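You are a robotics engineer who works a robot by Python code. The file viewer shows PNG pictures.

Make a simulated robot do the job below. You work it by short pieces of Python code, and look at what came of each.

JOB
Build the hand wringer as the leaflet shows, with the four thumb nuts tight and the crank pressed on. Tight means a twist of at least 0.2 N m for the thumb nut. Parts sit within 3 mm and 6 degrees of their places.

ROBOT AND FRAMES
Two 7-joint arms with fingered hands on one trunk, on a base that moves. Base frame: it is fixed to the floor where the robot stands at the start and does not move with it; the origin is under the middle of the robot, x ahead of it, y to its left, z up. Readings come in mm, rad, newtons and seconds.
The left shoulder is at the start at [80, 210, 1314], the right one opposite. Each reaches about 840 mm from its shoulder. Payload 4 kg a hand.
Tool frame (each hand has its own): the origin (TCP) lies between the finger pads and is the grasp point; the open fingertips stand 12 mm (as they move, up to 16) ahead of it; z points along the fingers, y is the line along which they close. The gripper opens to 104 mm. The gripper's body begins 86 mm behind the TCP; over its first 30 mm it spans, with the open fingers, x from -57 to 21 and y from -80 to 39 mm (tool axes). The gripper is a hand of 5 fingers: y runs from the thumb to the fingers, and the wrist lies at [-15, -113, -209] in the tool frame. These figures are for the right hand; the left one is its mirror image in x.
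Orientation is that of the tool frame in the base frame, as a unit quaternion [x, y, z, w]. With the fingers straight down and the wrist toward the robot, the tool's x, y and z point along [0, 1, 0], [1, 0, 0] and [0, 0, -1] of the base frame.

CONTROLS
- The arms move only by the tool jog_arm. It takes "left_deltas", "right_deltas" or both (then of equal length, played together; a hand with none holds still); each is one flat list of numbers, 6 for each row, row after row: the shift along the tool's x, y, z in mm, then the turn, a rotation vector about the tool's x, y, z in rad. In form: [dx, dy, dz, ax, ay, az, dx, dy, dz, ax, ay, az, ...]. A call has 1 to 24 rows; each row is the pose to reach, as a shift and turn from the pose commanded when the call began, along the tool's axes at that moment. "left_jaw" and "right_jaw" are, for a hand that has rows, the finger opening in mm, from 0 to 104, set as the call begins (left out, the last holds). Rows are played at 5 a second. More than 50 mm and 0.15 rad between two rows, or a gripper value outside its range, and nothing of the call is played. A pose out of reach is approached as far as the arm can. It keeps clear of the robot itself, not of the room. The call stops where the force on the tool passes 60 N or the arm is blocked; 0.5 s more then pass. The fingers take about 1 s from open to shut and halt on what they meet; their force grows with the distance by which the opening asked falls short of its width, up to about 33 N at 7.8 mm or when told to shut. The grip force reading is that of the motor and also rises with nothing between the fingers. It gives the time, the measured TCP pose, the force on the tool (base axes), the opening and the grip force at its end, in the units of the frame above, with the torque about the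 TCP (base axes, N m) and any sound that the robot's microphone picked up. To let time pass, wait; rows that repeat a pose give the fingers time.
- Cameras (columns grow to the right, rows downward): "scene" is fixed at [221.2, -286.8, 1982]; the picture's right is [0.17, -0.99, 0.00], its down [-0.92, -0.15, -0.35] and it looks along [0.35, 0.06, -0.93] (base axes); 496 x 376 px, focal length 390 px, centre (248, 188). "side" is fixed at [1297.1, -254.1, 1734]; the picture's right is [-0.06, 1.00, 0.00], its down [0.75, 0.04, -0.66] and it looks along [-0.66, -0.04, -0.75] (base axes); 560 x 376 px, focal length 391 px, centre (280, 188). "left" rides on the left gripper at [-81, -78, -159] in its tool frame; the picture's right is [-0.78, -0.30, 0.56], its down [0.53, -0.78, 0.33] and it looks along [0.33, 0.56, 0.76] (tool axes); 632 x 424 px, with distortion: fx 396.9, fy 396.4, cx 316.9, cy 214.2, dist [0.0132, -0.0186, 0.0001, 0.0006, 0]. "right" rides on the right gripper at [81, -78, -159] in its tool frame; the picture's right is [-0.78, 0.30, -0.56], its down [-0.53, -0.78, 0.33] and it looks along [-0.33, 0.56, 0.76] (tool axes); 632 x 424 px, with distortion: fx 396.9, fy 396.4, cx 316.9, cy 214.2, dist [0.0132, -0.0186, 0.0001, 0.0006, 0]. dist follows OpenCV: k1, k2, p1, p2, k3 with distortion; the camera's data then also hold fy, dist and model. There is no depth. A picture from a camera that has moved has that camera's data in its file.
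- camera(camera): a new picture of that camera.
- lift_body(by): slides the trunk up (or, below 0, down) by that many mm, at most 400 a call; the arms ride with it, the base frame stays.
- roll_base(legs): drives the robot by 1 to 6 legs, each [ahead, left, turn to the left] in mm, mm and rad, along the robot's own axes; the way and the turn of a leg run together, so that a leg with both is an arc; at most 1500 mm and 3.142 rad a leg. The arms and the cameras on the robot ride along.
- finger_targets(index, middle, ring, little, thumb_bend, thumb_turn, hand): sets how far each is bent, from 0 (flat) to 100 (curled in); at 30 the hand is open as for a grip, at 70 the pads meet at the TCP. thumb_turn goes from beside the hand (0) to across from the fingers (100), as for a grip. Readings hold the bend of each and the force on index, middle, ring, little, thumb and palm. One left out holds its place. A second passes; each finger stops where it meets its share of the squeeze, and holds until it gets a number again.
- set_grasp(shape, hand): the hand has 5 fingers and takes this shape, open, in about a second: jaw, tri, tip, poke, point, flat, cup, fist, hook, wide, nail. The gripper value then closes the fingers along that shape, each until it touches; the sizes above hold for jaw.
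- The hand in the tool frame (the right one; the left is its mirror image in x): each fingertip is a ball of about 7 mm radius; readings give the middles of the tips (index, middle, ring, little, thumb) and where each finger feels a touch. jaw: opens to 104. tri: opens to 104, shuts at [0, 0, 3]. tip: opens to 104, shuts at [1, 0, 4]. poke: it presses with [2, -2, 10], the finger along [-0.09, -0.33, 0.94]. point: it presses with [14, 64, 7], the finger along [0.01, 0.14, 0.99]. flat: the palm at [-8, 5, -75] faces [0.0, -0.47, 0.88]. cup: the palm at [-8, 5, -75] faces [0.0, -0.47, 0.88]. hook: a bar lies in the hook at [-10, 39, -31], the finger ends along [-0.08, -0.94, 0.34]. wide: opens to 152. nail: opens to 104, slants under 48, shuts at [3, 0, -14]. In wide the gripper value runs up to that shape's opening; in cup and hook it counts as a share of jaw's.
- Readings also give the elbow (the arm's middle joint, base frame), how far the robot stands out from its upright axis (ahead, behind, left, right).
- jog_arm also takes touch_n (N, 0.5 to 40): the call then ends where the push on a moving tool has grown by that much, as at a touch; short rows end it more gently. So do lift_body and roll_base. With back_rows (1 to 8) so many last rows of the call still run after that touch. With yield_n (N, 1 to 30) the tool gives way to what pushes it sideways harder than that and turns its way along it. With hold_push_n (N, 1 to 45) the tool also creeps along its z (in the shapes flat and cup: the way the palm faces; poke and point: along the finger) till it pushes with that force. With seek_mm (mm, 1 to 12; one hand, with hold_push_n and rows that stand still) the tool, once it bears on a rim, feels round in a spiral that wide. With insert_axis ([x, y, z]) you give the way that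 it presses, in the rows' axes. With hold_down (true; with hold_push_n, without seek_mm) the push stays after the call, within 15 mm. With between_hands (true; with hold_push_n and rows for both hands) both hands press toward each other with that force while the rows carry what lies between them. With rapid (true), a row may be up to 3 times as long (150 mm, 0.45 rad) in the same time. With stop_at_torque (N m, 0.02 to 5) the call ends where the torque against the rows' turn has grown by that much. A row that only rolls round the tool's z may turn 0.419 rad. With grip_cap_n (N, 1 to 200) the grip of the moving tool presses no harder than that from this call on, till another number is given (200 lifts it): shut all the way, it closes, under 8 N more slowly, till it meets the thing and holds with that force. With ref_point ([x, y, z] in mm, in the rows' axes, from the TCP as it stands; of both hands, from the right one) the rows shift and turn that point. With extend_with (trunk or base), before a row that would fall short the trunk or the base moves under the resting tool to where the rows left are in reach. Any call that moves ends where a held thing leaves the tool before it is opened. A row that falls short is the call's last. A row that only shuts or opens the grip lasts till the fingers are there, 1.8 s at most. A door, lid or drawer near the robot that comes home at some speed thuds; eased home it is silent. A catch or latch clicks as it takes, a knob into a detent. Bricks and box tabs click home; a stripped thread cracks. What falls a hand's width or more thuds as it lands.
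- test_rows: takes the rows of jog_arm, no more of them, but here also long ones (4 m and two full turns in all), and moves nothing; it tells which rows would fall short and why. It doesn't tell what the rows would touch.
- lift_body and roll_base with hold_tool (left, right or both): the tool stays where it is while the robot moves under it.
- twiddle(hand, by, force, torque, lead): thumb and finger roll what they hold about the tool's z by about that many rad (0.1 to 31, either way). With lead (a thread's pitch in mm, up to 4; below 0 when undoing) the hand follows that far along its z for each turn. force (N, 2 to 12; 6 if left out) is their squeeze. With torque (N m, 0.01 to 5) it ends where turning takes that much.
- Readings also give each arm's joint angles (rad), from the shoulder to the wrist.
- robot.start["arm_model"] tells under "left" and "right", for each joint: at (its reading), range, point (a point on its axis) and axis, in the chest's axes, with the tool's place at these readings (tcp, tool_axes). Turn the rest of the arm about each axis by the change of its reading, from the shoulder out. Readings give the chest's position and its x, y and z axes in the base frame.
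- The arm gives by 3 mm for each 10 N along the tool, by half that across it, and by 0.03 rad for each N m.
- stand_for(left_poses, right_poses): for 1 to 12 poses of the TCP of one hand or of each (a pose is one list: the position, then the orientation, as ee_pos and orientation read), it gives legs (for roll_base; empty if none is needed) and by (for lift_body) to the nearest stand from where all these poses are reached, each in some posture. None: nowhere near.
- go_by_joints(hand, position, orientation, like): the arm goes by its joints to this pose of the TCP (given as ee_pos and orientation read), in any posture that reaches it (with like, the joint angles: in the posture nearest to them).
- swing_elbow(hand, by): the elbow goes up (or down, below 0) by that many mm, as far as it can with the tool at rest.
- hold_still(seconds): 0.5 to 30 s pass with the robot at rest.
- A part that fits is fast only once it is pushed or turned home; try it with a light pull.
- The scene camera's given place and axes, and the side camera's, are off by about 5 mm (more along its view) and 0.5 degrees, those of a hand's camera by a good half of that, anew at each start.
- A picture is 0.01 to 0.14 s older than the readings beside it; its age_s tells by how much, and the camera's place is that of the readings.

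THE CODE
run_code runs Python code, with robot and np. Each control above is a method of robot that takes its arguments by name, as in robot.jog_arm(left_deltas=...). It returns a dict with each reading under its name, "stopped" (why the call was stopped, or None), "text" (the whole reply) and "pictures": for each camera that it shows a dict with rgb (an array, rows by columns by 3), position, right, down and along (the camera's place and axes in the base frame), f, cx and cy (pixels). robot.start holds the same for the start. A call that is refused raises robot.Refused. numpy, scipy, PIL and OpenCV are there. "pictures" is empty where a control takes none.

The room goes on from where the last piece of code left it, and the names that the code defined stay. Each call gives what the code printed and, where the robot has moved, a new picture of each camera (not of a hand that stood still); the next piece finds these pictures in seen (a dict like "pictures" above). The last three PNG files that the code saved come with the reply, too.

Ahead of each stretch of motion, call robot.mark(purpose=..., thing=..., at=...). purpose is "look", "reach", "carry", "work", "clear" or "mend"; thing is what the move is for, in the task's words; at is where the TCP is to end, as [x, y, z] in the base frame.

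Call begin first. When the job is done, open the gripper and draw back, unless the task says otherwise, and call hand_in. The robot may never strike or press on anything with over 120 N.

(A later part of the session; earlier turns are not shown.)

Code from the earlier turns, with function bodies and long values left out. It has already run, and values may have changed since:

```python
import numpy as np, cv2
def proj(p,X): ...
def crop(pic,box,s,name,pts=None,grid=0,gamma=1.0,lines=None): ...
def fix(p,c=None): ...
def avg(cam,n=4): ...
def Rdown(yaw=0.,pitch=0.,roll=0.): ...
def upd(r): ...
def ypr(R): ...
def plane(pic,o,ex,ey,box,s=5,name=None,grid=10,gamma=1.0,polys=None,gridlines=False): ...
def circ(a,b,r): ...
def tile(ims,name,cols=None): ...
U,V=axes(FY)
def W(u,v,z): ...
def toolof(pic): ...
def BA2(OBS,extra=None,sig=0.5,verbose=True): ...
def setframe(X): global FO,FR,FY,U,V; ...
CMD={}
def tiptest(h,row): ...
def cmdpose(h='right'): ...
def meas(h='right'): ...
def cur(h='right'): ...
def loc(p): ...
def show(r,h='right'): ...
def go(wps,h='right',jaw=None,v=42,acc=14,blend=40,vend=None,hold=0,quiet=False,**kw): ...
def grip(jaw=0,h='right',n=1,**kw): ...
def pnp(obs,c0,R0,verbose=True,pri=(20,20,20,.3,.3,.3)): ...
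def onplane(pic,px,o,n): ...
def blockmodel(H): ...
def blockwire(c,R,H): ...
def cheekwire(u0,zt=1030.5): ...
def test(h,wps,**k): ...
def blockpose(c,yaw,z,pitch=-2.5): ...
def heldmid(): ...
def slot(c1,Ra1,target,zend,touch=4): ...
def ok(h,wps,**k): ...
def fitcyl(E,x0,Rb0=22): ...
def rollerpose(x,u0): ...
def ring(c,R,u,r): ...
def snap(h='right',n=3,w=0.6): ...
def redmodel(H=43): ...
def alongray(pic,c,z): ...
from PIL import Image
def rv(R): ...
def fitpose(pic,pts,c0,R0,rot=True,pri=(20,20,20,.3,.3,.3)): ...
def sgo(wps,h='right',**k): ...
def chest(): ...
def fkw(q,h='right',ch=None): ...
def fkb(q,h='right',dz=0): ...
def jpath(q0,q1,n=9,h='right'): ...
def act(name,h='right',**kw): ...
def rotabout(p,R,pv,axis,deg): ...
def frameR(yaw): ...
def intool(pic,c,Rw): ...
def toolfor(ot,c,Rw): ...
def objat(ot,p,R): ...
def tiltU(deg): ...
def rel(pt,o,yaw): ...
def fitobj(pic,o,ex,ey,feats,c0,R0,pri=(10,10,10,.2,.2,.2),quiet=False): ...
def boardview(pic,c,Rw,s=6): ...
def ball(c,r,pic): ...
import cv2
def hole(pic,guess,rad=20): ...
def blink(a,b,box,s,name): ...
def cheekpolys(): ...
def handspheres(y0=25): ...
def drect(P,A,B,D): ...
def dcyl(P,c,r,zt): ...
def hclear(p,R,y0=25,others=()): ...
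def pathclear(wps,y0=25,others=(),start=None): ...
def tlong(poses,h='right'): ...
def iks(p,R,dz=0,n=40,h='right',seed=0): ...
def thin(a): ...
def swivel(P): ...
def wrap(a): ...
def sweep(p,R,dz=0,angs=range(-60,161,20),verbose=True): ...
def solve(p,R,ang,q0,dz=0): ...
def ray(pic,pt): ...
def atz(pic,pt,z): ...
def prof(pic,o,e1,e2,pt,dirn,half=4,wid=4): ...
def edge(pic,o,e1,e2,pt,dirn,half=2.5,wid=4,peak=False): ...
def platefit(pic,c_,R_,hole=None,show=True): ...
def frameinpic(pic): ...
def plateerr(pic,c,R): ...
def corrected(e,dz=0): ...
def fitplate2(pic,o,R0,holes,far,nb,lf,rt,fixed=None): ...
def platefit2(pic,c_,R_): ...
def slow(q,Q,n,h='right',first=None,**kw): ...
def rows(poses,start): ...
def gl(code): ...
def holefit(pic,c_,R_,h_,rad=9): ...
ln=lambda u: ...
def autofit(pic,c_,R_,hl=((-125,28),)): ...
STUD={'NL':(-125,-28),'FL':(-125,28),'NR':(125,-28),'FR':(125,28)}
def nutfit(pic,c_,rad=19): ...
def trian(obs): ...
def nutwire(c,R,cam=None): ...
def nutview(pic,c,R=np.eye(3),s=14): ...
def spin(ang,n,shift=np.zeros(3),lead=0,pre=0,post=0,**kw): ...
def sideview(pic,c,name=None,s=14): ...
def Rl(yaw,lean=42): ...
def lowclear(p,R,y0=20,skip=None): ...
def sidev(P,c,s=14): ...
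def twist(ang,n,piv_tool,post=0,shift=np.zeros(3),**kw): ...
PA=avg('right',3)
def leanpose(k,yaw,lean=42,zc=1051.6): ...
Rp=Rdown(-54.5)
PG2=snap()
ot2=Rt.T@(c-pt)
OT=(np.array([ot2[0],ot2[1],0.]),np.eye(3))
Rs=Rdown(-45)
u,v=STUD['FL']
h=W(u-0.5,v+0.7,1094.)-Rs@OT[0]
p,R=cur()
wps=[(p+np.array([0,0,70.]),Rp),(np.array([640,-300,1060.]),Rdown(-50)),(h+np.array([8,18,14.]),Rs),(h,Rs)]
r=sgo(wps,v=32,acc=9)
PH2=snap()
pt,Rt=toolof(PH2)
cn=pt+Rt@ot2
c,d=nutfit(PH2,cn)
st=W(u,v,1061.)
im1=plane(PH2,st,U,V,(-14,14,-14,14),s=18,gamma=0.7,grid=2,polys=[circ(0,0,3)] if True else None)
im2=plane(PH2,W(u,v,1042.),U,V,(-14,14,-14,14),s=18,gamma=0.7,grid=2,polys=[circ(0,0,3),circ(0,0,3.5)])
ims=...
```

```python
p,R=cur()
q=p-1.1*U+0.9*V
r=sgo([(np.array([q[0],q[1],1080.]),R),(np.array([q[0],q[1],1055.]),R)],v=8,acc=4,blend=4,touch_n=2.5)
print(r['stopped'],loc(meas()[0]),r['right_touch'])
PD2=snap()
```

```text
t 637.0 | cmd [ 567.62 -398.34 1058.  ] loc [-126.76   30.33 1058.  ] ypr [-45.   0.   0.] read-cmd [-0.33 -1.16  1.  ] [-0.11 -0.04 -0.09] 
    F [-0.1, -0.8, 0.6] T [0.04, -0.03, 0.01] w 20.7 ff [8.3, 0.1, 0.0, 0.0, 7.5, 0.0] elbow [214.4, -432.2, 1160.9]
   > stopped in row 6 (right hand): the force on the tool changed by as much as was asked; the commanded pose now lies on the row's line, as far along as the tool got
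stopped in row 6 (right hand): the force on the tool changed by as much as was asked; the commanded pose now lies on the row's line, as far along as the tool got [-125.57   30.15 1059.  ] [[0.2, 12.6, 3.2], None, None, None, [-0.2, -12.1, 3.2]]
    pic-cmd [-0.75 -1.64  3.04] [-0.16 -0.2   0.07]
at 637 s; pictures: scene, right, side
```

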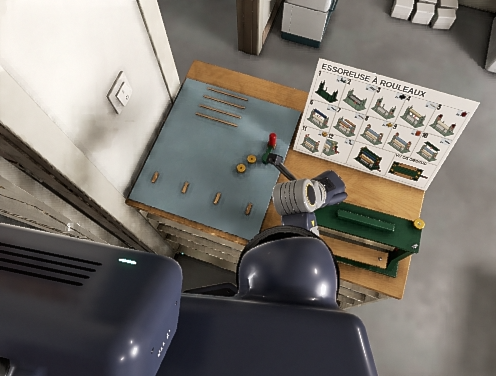

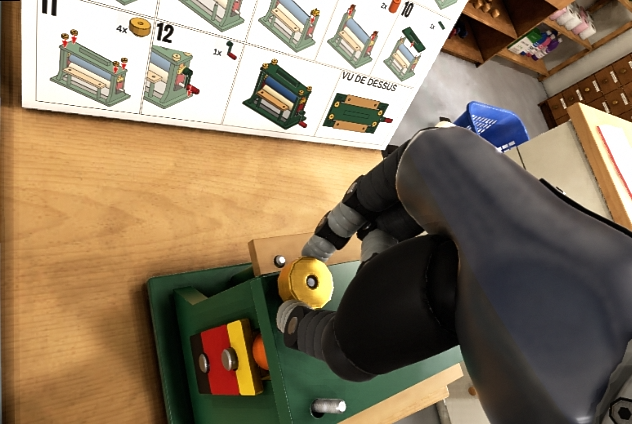

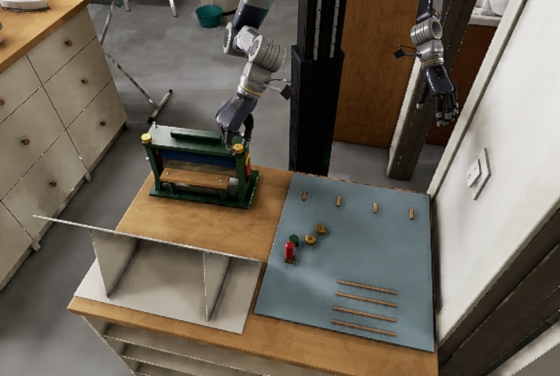

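```python
p,R=cur()
robot.mark(purpose='work',thing='thumb nut',at=[float(p[0]),float(p[1]),1056.])
r=act('twiddle',by=16,lead=1,force=6,torque=0.06)
print([l for l in r['text'].split('\n') if not l.startswith(('left','chest','stands','robot','trunk'))])
print(loc(meas()[0]),ypr(meas()[1]))
PT2=snap()
```

```text
t 676.9 | cmd [ 567.62 -398.4  1056.  ] loc [-126.7    30.34 1056.  ] ypr [-45.   0.   0.] read-cmd [ 0.58 -0.4  -0.1 ] [-0.11 -0.04 -0.11] 
    F [0.5, -0.6, 0.5] T [-0.01, 0.0, -0.01] w 30.0 ff [0.0, 0.0, 0.0, 0.0, 0.0, 0.0] elbow [215.4, -431.0, 1161.7]
   > fingers rolled: 15.272
   > strokes: 20
   > stopped: the twist at the wrist rose to the torque asked for
['clock: 676.9', 'right_ee_pos: [568.2, -398.8, 1055.9]', 'right_orientation: [0.924, 0.382, 0.0, 0.001]', 'right_ft_force: [0.5, -0.6, 0.5]', 'right_wrist_torque: [-0.01, 0.0, -0.01]', 'right_grip_width: 30.0', 'right_gripper_force: 0.0', 'right_shape: tip', 'right_bend: [58.0, 96.0, 98.0, 98.0, 57.0, 100.0]', 'right_finger forces: [0.0, 0.0, 0.0, 0.0, 0.0, 0.0]', 'right_fingertips: [[0.0, 20.9, 4.6], [-8.2, -1.6, -50.2], [-24.7, -4.5, -59.4], [-37.2, -7.0, -65.3], [0.8, -22.5, 1.6]]', 'right_joint angles: [-0.703, -0.424, 0.852, 2.171, -0.25, -1.56, 1.049]', 'right_elbow: [215.4, -431.0, 1161.7]', 'fingers rolled: 15.272', 'strokes: 20', 'stopped: the twist at the wrist rose to the torque asked for']
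[-126.37   30.96 1055.9 ] [-45.1  -0.1  -0. ]
    pic-cmd [-0.56 -1.91  1.38] [-0.03 -0.06  0.05]
at 677 s; pictures: scene, right, side
```

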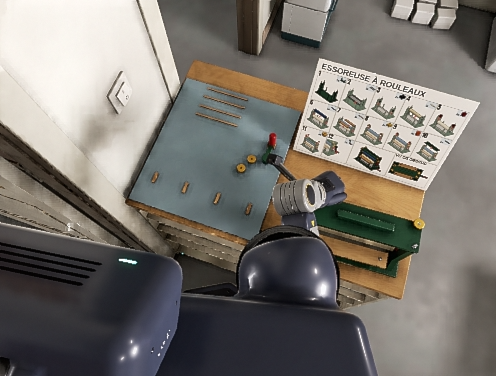

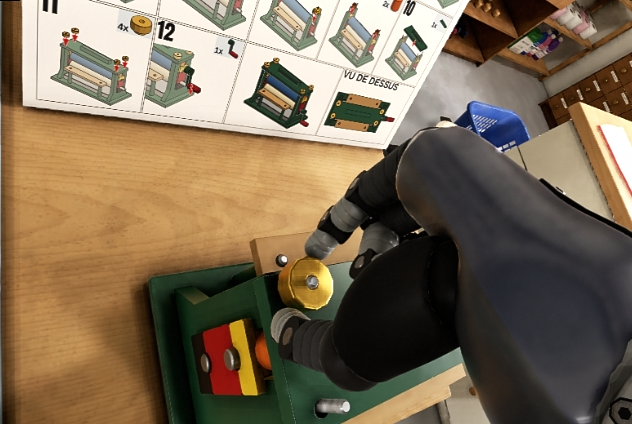

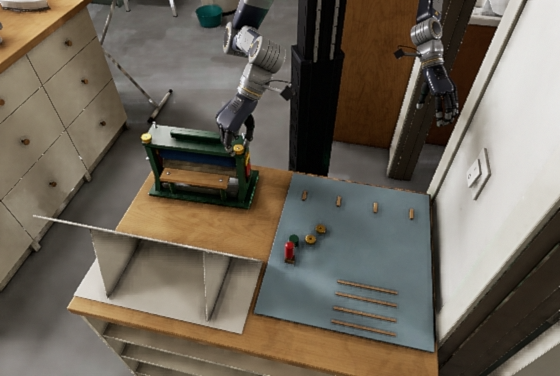

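```python
p,R=cur()
blink(PD2,PT2,(250,235,350,335),7,'b.png')
cn=p+R@np.array([-0.3,-0.4,0]); cn[2]=1051.0
PIV=np.array([0.6,0.5,3.1])
def leanto(cn,yaw0,yaw1,lean=42,n=6):
    out=[]
    for t in np.linspace(0,1,n+1)[1:]:
        Q=Rl(yaw0+(yaw1-yaw0)*t,lean*t); out.append((cn-Q@PIV+np.array([0,0,1.5*(1-t)]),Q))
    return out
ps=leanto(cn,-45,-38)
print([lowclear(*x,skip='FL') for x in ps], tlong(ps+[(ps[-1][0],Rl(-80))])[:40])
r=robot.jog_arm(right_deltas=rows(ps,(p,R)),right_jaw=33,touch_n=6); upd(r); CMD.clear(); print(r['stopped'])
print(loc(meas()[0]),loc(ps[-1][0]),ypr(meas()[1]),r['right_ft_force'],r['right_finger forces'])
PL2=snap()
```

```text
[array([  2.,  41.,  20., 199., 193.]), array([  2.,  47.,  21., 206., 200.]), array([  2.,  51.,  21., 214., 207.]), array([  2.,  51.,  21., 223., 214.]), array([  2.,  51.,  21., 231., 220.]), array([  1.,  52.,  21., 231., 221.])] every row is in reach
right fingertips a
None
[-128.14   31.46 1054.9 ] [-128.36   30.26 1053.71] [-38.2  -0.2 -42.1] [0.4, -0.3, 0.2] [0.0, 0.1, 0.1, 0.0, 0.0, 0.0]
    pic-cmd [-0.49 -0.7   0.93] [ 0.08 -0.16  0.21]
at 679 s; pictures: scene, right, side, b.png
```

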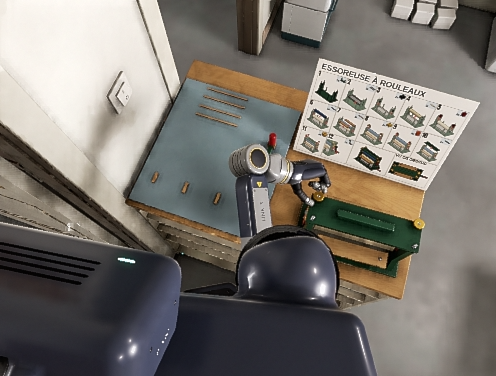

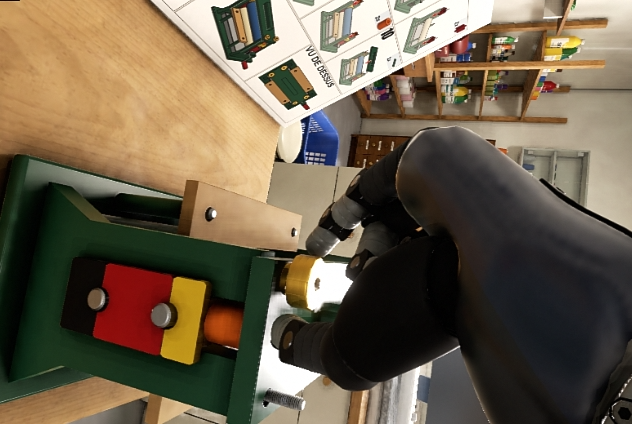

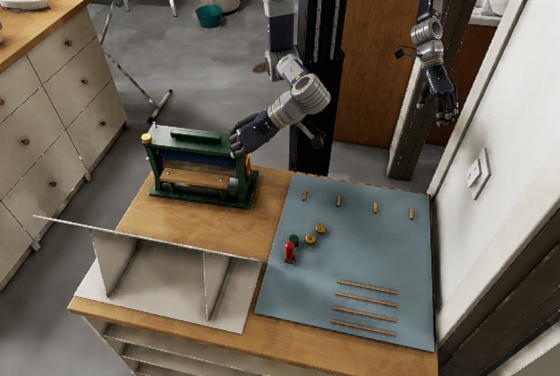

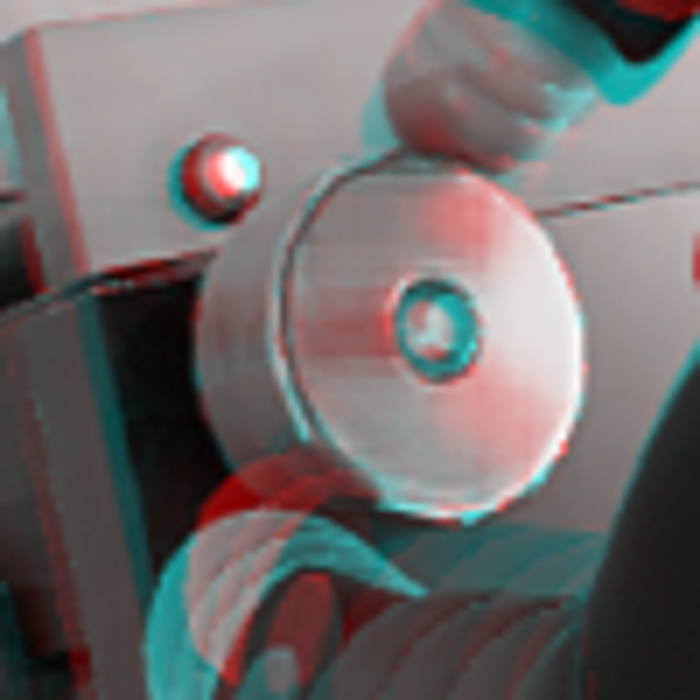

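```python
blink(PA,PL2,(255,235,355,335),7,'b.png')
crop(PL2,(255,235,355,335),7,'c.png',gamma=0.7)
```

```text
at 679 s; pictures: b.png, c.png
```

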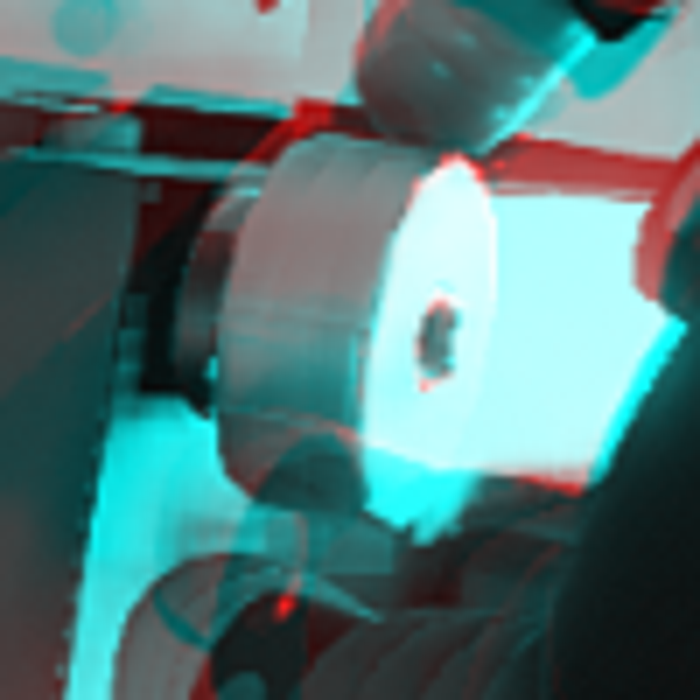

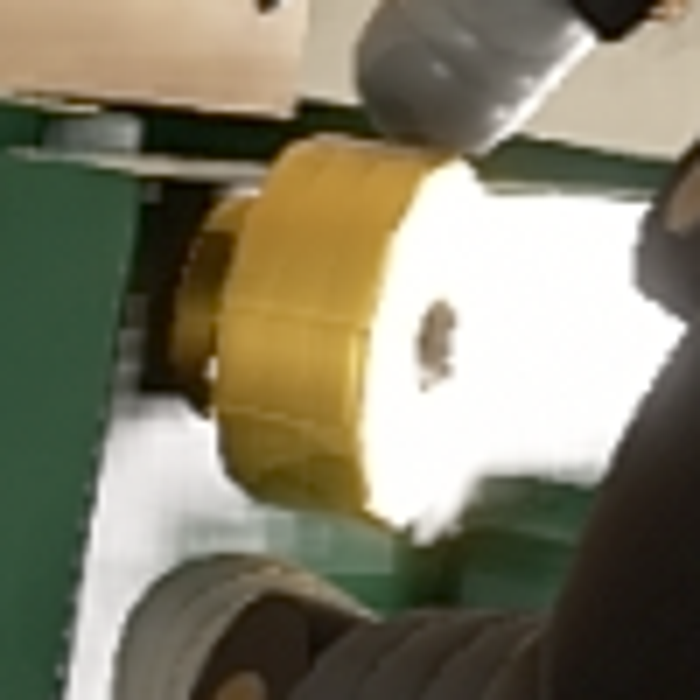

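```python
r=grip(0,grip_cap_n=200); print(r['right_touch'])
PA2=avg('right',2)
T0=r['right_wrist_torque'][2]
r=twist(np.radians(20),7,(1.0,0.5,3.1),post=2,stop_at_torque=float(max(0.2,0.30-T0)))
print(r['right_touch'])
PB2=avg('right',2)
```

```text
t 680.0 | cmd [ 567.79 -396.75 1053.75] loc [-128.36   30.31 1053.75] ypr [-38.   0. -42.] read-cmd [0.61 1.95 0.45] [-0.1  -0.1  -0.06] 
    F [1.0, 1.8, 0.4] T [-0.03, 0.0, 0.0] w 17.8 ff [29.7, 0.0, 0.0, 0.0, 29.2, 0.0] elbow [279.9, -302.8, 1129.5]
    tips [[0.5, 16.7, 3.0], [-8.2, -3.7, -52.3], [-25.2, -6.3, -59.8], [-36.3, -8.0, -65.5], [1.9, -14.3, 2.1]] [62.0, 96.0, 98.0, 99.0, 63.0, 100.0]
[[0.2, 14.3, 3.8], None, None, None, [-0.1, -10.4, 3.5]]
t 682.8 stopped: None []
pos [-129.32   32.93 1052.5 ] [-57.8  -0.4 -41.8] F [4.4, 2.4, -0.1] T [-0.03, -0.04, 0.19] w 17.6 [31.7, 0.0, 0.0, 0.0, 28.7, 0.0] [0.9, 17.1, 3.0] [-0.3, -15.0, 1.4]
[[0.0, 14.2, 3.9], None, None, None, [-0.7, -11.9, 2.6]]
at 683 s; pictures: scene, right, side
```

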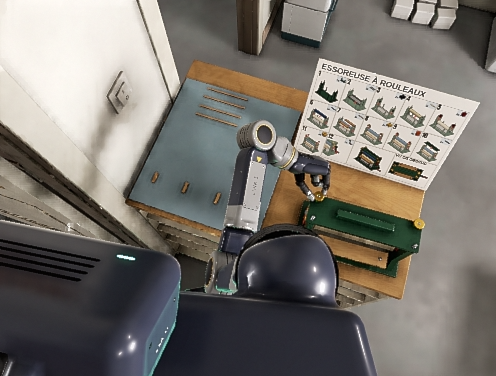

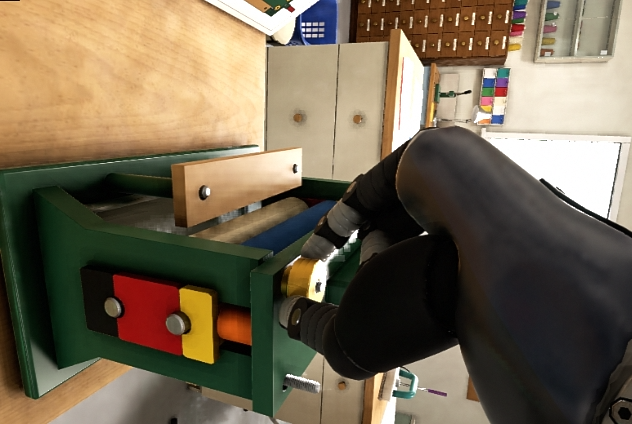

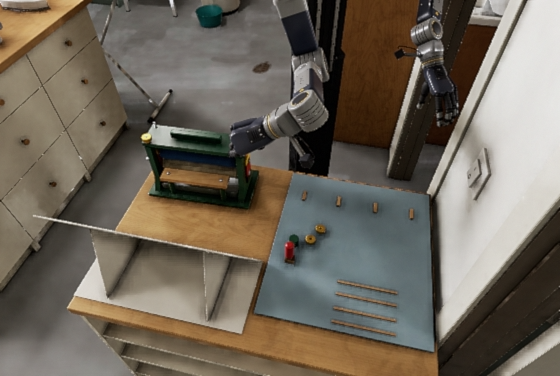

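```python
r=twist(np.radians(11),4,(0.6,0.8,3.1),post=2,stop_at_torque=0.13)
print(r['right_touch'])
PC2=avg('right',2)
ims2=[]
for P in (PA2,PB2,PC2):
    a=P['rgb'][240:320,265:345].astype(float); a=255*(a/255)**0.9
    ims2.append(np.array(Image.fromarray(a.astype('uint8')).resize((560,560),Image.BICUBIC)))
Image.fromarray(np.hstack(ims2)).save('t.png')
```

```text
t 684.0 stopped: None []
pos [-127.58   34.44 1054.4 ] [-68.5  -0.7 -42. ] F [7.0, 0.6, 0.2] T [-0.03, -0.12, 0.23] w 17.8 [32.9, 0.0, 0.0, 0.1, 28.5, 0.1] [0.9, 17.1, 3.0] [-0.3, -15.0, 1.4]
[[0.8, 13.9, 3.4], None, None, None, [-0.7, -10.4, 2.9]]
at 684 s; pictures: scene, right, side, t.png
```

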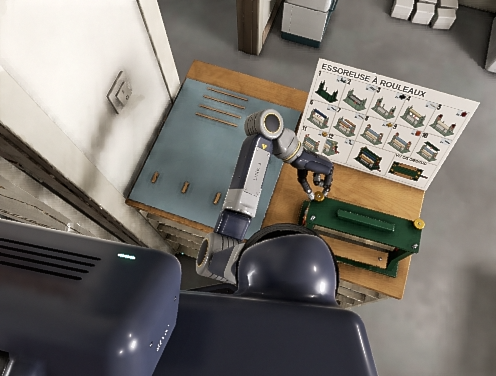

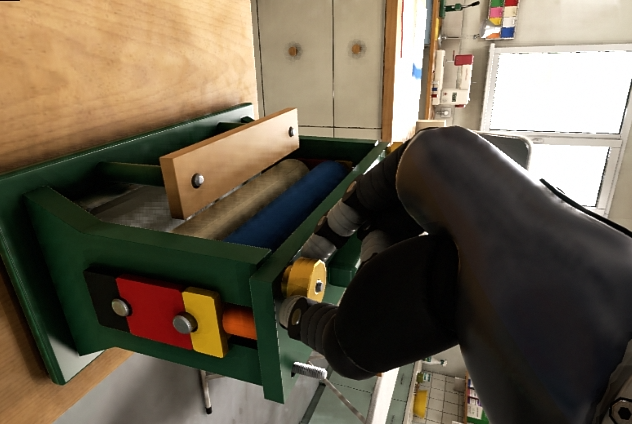

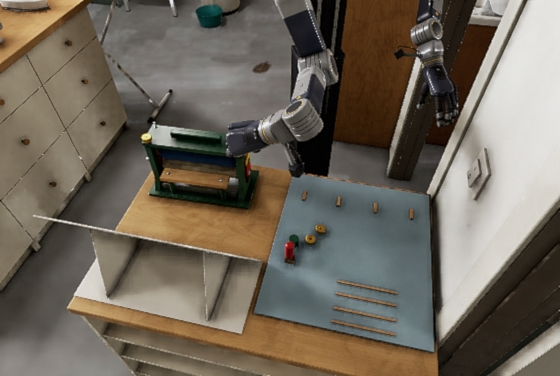

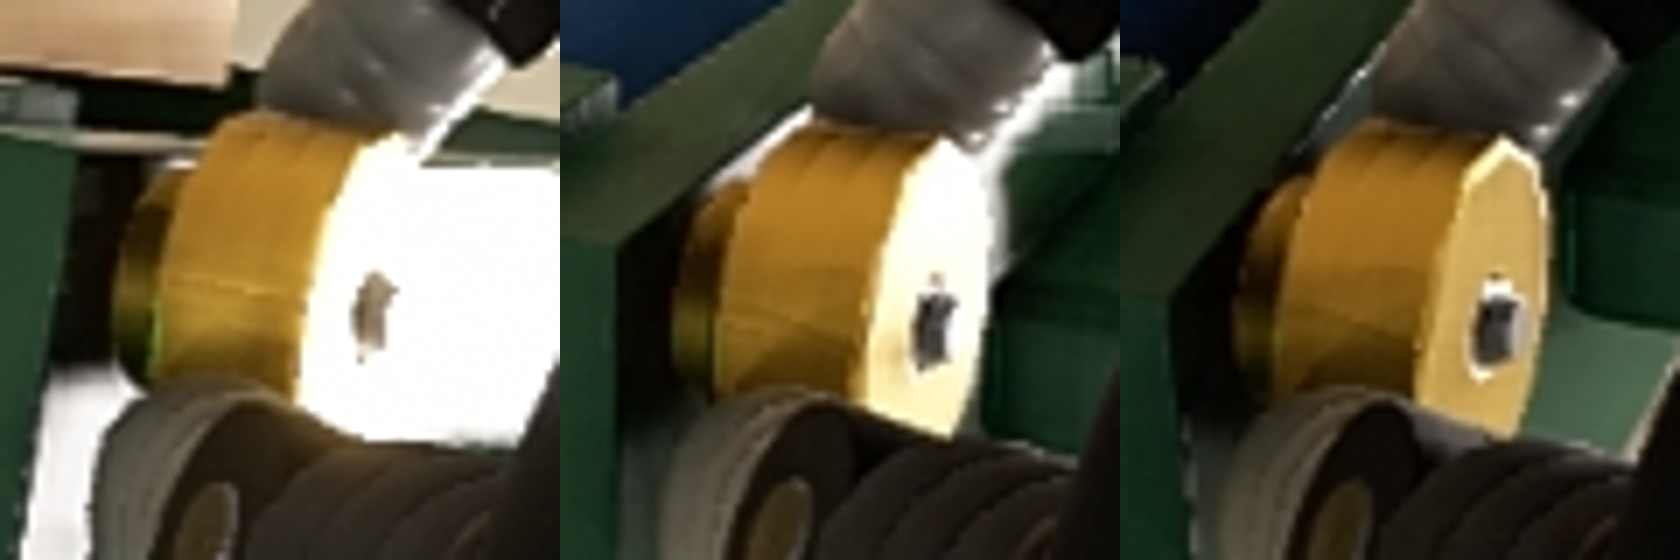

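```python
p,R=cur(); print(tlong([(p,Rl(-86))])[:30], lowclear(p,Rl(-86),skip='FL'), hclear(p,Rl(-86)))
r=twist(np.radians(14),5,(0.6,0.8,3.1),post=2,shift=np.array([1.1,0.1,0]),stop_at_torque=0.09)
print(r['right_touch'],r['right_mean force'])
PE2=avg('right',2)
ims2=[]
for P in (PB2,PC2,PE2):
    a=P['rgb'][240:320,265:345].astype(float); a=255*(a/255)**0.9
    ims2.append(np.array(Image.fromarray(a.astype('uint8')).resize((560,560),Image.BICUBIC)))
Image.fromarray(np.hstack(ims2)).save('t.png')
```

```text
every row is in reach
right fi [  0.  37.  37. 217. 205.] [143. 154.]
t 685.5 stopped: None []
pos [-126.53   35.77 1054.8 ] [-82.6  -0.2 -41.9] F [5.3, -0.9, -0.5] T [-0.06, -0.06, 0.23] w 17.8 [32.8, 0.0, 0.1, 0.1, 28.3, 0.1] [0.9, 17.1, 3.0] [-0.3, -15.0, 1.4]
[[0.6, 14.3, 4.6], None, None, None, [0.3, -11.4, 2.8]] [4.94, -1.21, -0.26]
at 686 s; pictures: scene, right, side, t.png
```

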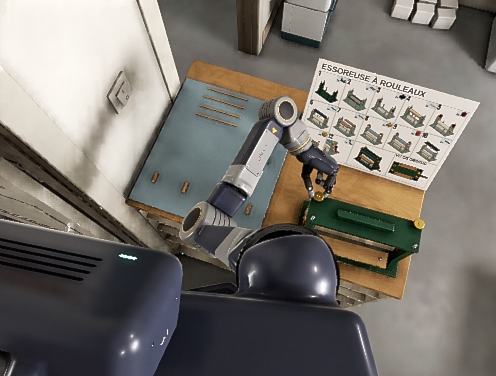

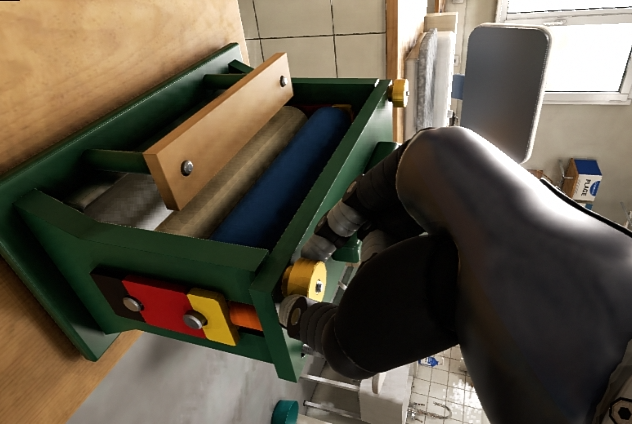

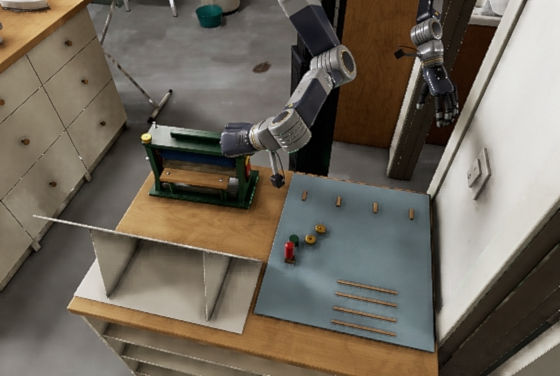

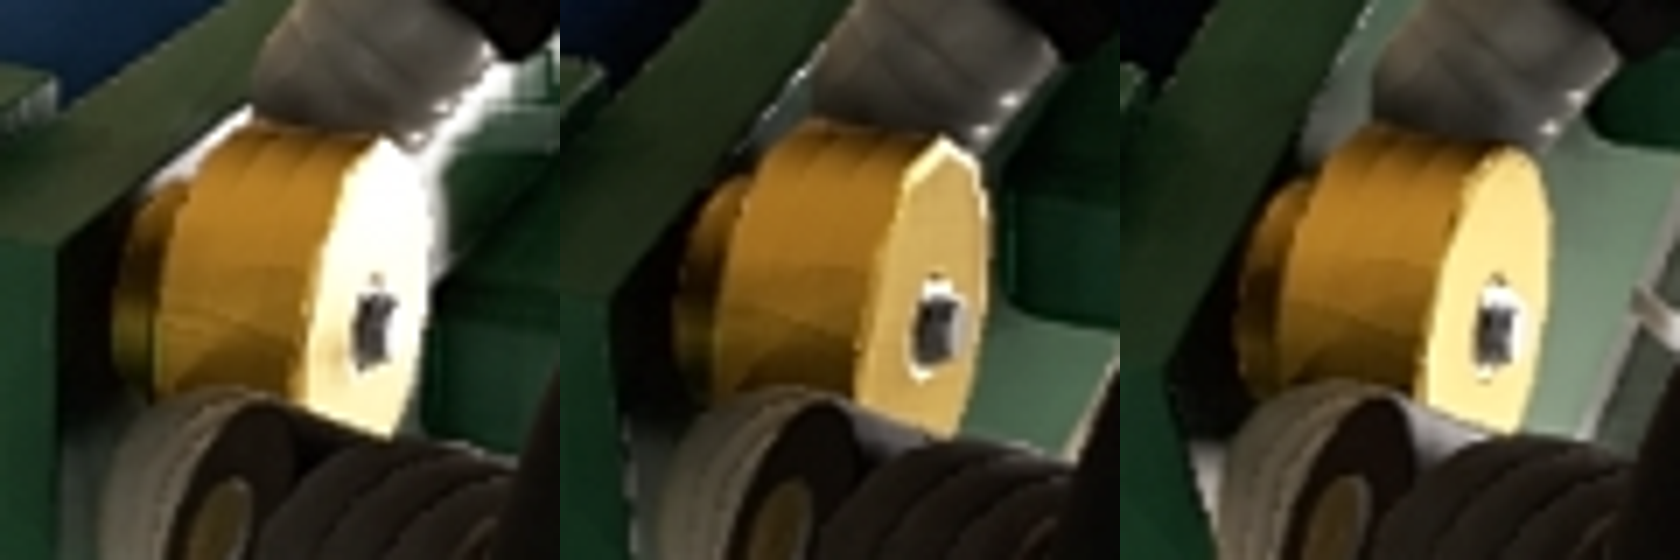

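```python
PE2=avg('right',8)
def nutaxis(P):
    "top centre of the nut: the same pixel as in the hand picture, on z=1057.6"
    return None
def unwrap(P,ctool=(3.3,1.3,-1.3),az0=None,s=6,zs=12):
    pt,Rt=toolof(P); c=pt+Rt@np.array(ctool); cam=fix(P)['position']; a0=np.degrees(np.arctan2(*(cam-c)[[1,0]]))
    az=np.arange(-80,80,1/s); zz=np.arange(3,-16,-1/zs); A,Zz=np.meshgrid(np.radians(az+a0),zz)
    Pw=c+np.dstack([12.8*np.cos(A),12.8*np.sin(A),Zz])
    px=proj(fix(P),Pw.reshape(-1,3)).reshape(*A.shape,2).astype('float32')
    im=cv2.remap(P['rgb'].astype('float32'),px[...,0],px[...,1],cv2.INTER_CUBIC)
    g=im[...,:2].mean(2); hp=g-cv2.GaussianBlur(g,(0,0),25)
    print(round(a0,1))
    return np.hstack([np.clip(im,0,255),np.dstack([np.clip(128+8*hp,0,255)]*3)]).astype('uint8')
Image.fromarray(np.vstack([unwrap(P) for P in (PL2,PA2,PB2,PC2,PE2)])).save('t.png')
```

```text
79.2
79.3
59.8
49.1
34.8
at 686 s; pictures: t.png
```

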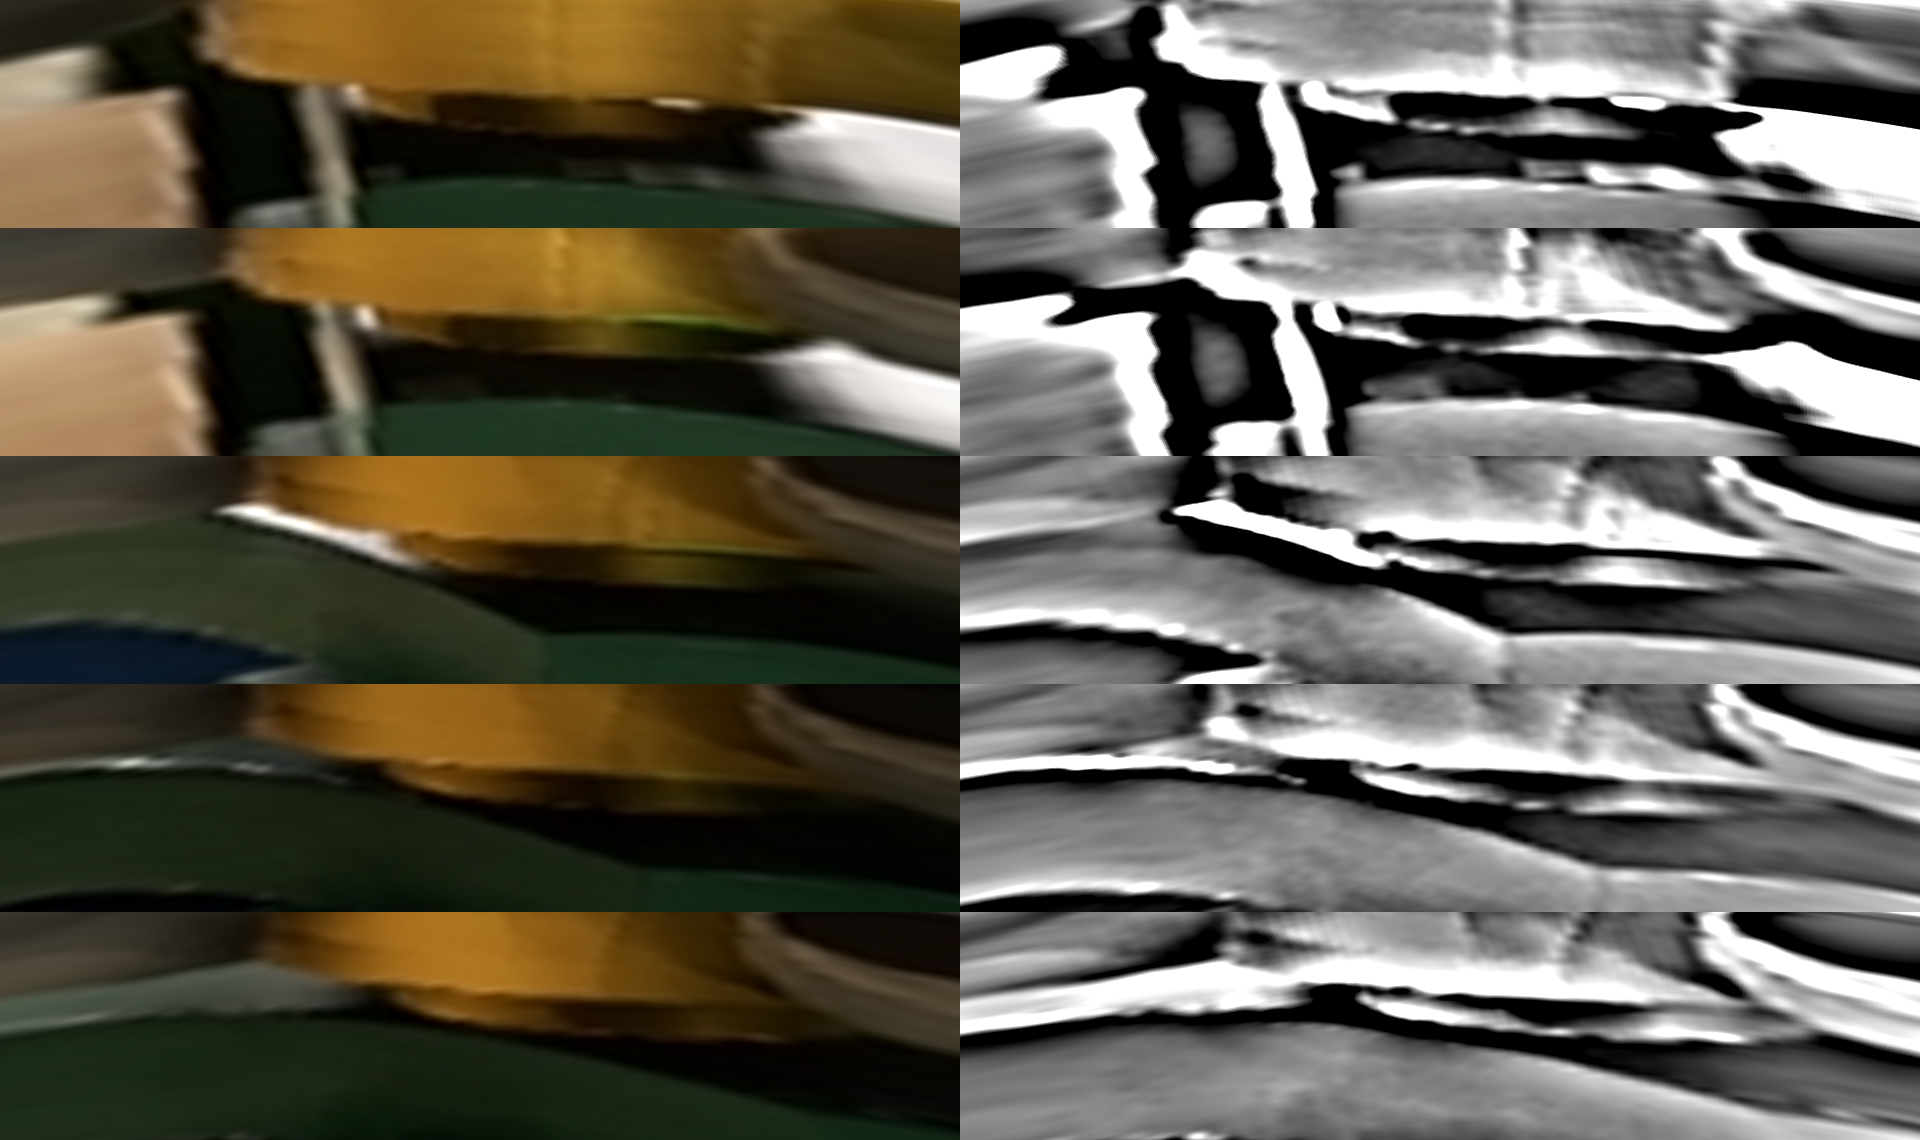

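```python
Ts=[];Fs=[]
for i in range(8):
    r=robot.camera(camera='right')
    if 'right_wrist_torque' in r: Ts.append(r['right_wrist_torque']); Fs.append(r['right_ft_force'])
print(r.get('clock'),np.array(Ts),np.mean(Ts,0) if Ts else None,np.mean(Fs,0) if Fs else list(r.keys()))
Q=Rl(0); ct=PIV+Q.T@np.array([0,0,6.3])+np.array([0,1.0,0]); print(ct)
Image.fromarray(np.vstack([unwrap(P,ct) for P in (PL2,PA2,PB2,PC2,PE2)])).save('t.png')
```

```text
None [] None ['stopped', 'text', 'taken', 'pictures']
[-3.62  1.5  -1.58]
78.5
78.6
59.2
48.5
34.1
at 686 s; pictures: t.png
```

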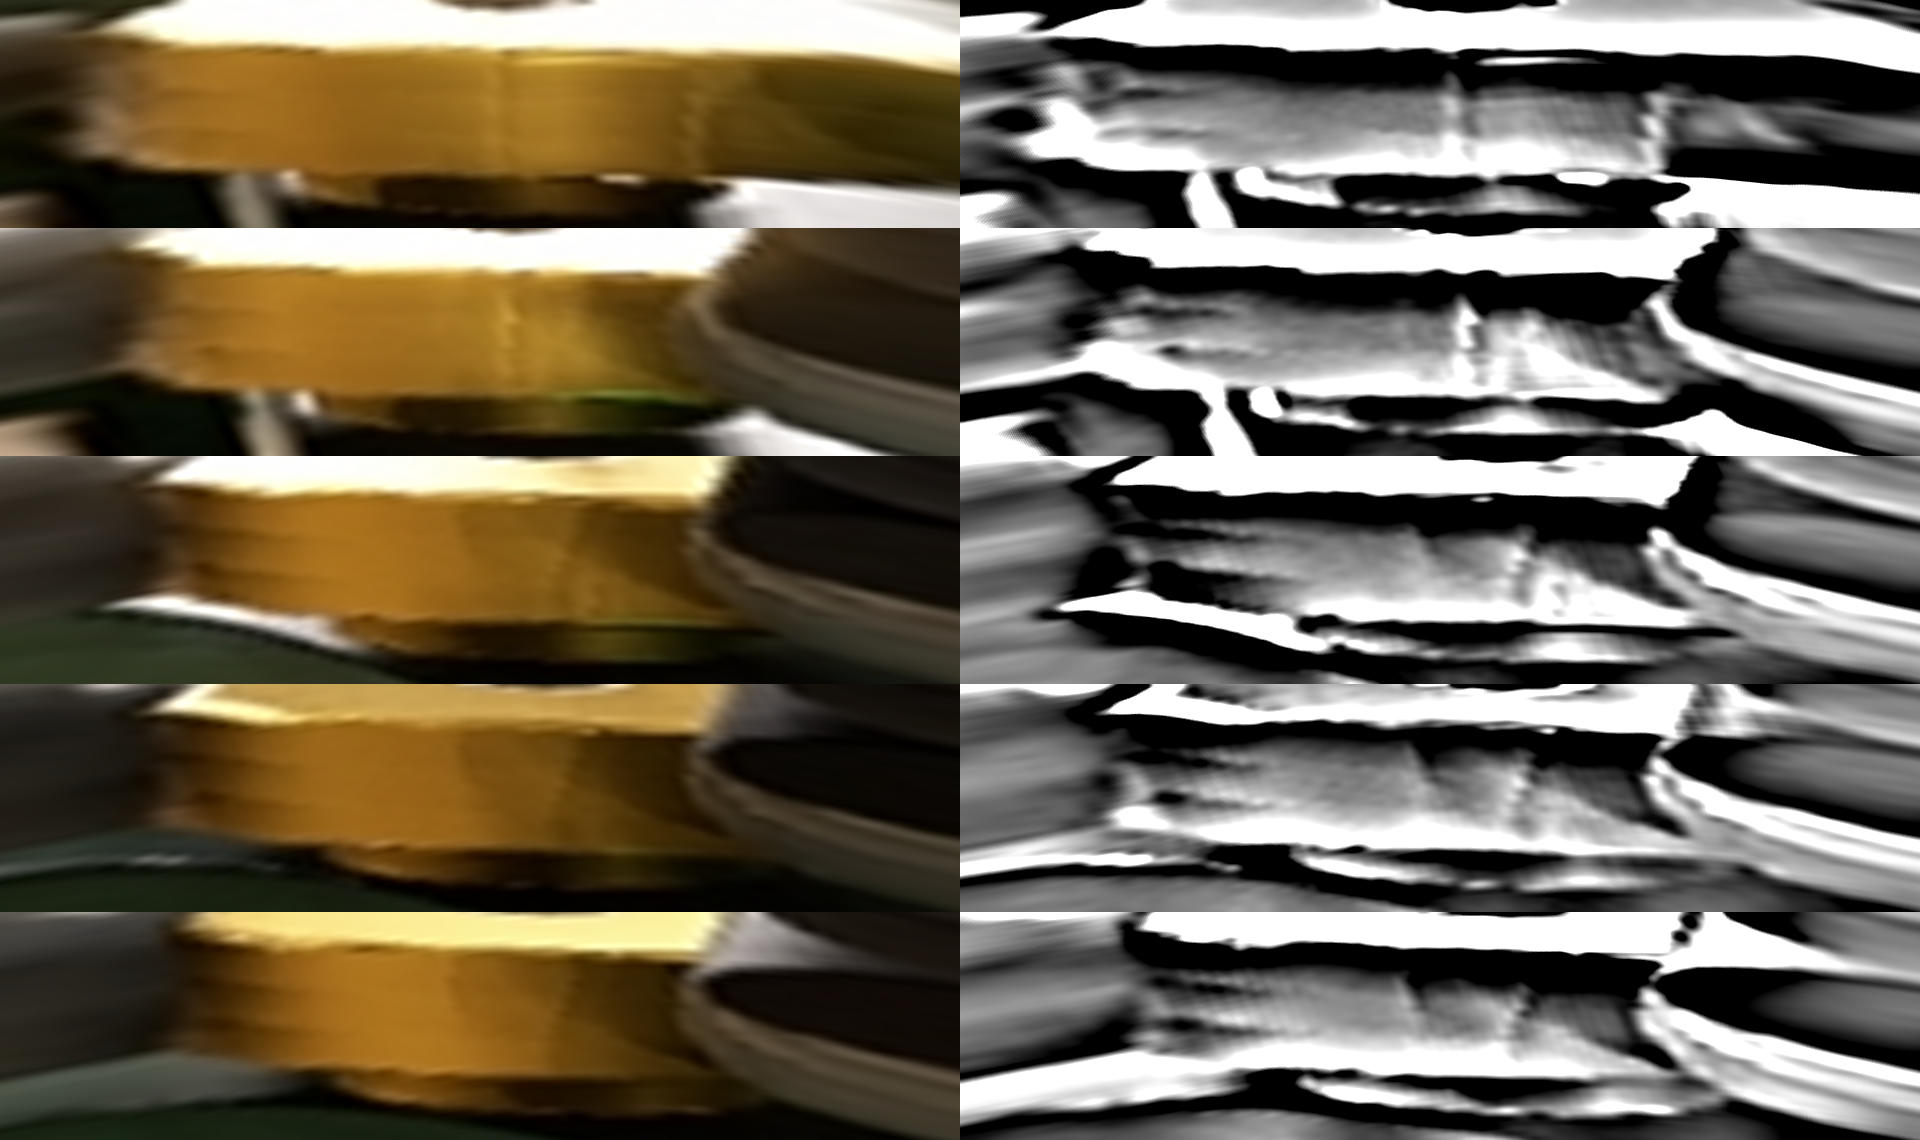

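```python
p,R=cur(); print(tlong([(p,Rl(-103))])[:30], lowclear(p,Rl(-103),skip='FL'), hclear(p,Rl(-103)))
r=twist(np.radians(18),5,(0.6,0.8,3.1),post=1,shift=np.array([1.2,-0.3,0]),stop_at_torque=0.09)
print(r['right_touch'],r['right_joint angles'],r['right_elbow'])
PF2=avg('right',8)
Image.fromarray(np.vstack([unwrap(P,ct) for P in (PC2,PE2,PF2)])).save('t.png')
```

```text
every row is in reach
right fi [  0.  34.  37. 210. 195.] [118. 169.]
t 686.8 stopped: None []
pos [-125.01   40.88 1053.4 ] [-100.2    0.   -41.9] F [10.7, -4.0, 1.3] T [0.02, -0.04, 0.08] w 16.3 [26.7, 0.0, 0.1, 0.0, 22.7, 0.0] [0.6, 13.9, 3.0] [6.4, -8.8, 0.7]
[[-1.6, 10.8, 4.9], None, None, None, [0.9, -8.2, 6.8]] [-0.326, 0.901, 1.388, 1.192, -1.749, -1.843, 0.929] [463.0, -161.0, 1241.0]
48.5
34.1
16.3
at 687 s; pictures: scene, right, side, t.png
```

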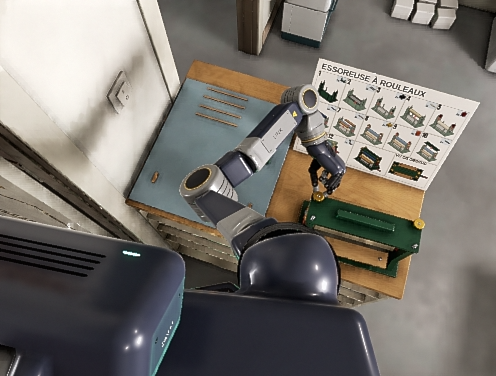

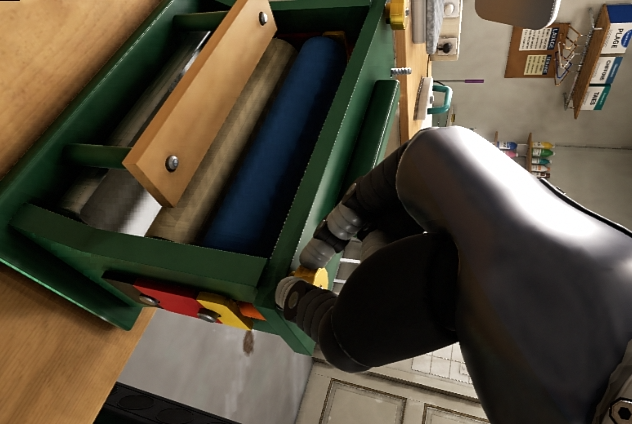

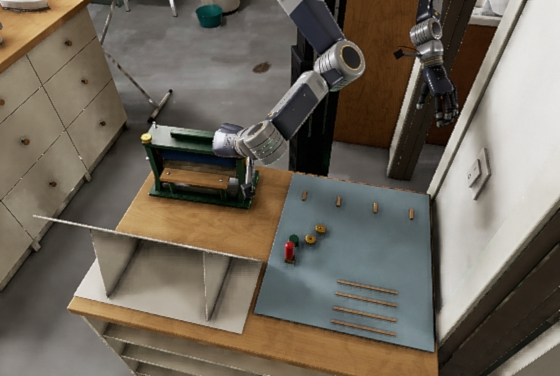

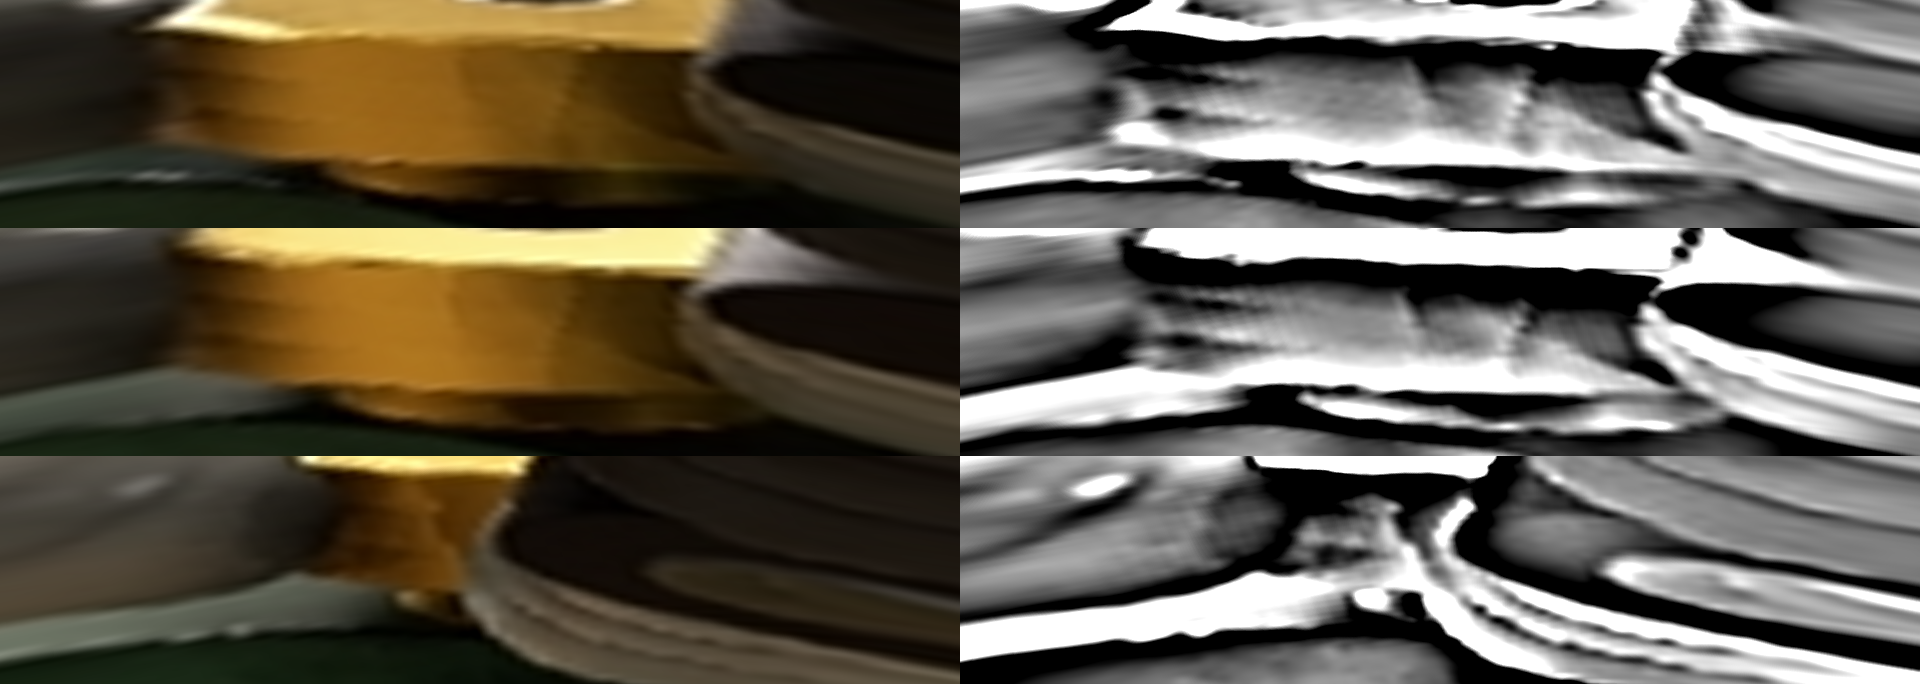

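```python
p,R=cur()
robot.mark(purpose='mend',thing='thumb nut',at=[float(x) for x in cn])
r=grip(34,n=1)
def xh(yaw): return np.array([-np.sin(np.radians(yaw)),np.cos(np.radians(yaw)),0])
def yh(yaw): return np.array([np.cos(np.radians(yaw)),np.sin(np.radians(yaw)),0])
y0=ypr(R)[0]; y1=-55
c1=cn-1.8*xh(y1)+0.6*yh(y1); c0_=p+R@PIV
ps=[]
for t in np.linspace(0,1,8)[1:]:
    Q=Rl(y0+(y1-y0)*t); ps.append((c0_+(c1-c0_)*t-Q@PIV,Q))
r=robot.jog_arm(right_deltas=rows(ps,(p,R)),touch_n=6); upd(r); CMD.clear(); print(r['stopped'])
print(loc(meas()[0]),loc(ps[-1][0]),ypr(meas()[1]),r['right_ft_force'],r['right_wrist_torque'],r['right_finger forces'])
PL3=snap()
blink(PL2,PL3,(255,235,355,335),7,'b.png')
Image.fromarray(np.vstack([unwrap(P,ct) for P in (PL2,PL3)])).save('t.png')
```

```text
t 689.5 | cmd [ 571.41 -398.1  1053.6 ] loc [-127.44   34.07 1053.6 ] ypr [-101.   -0.  -42.] read-cmd [ 7.49 -3.7   1.  ] [ 0.02 -0.14  1.16] 
    F [-0.2, 0.0, -0.6] T [0.02, 0.03, 0.01] w 34.9 ff [0.1, 0.0, 0.0, 0.0, 0.0, 0.0] elbow [465.8, -160.7, 1238.9]
    tips [[0.3, 25.2, 3.4], [-9.5, -4.3, -46.9], [-25.2, -7.6, -54.6], [-36.1, -7.2, -61.8], [0.5, -24.9, 2.7]] [56.0, 93.0, 95.0, 96.0, 56.0, 100.0]
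None
[-126.35   29.05 1054.6 ] [-126.52   29.78 1053.71] [-54.8  -0.1 -42.3] [0.9, -0.1, 0.2] [0.0, -0.01, 0.01] [0.0, 0.0, 0.0, 0.1, 0.0, 0.0]
    pic-cmd [-0.78 -1.13  3.86] [-0.14  0.19  0.27]
78.5
61.6
at 691 s; pictures: scene, right, side, b.png, t.png
```

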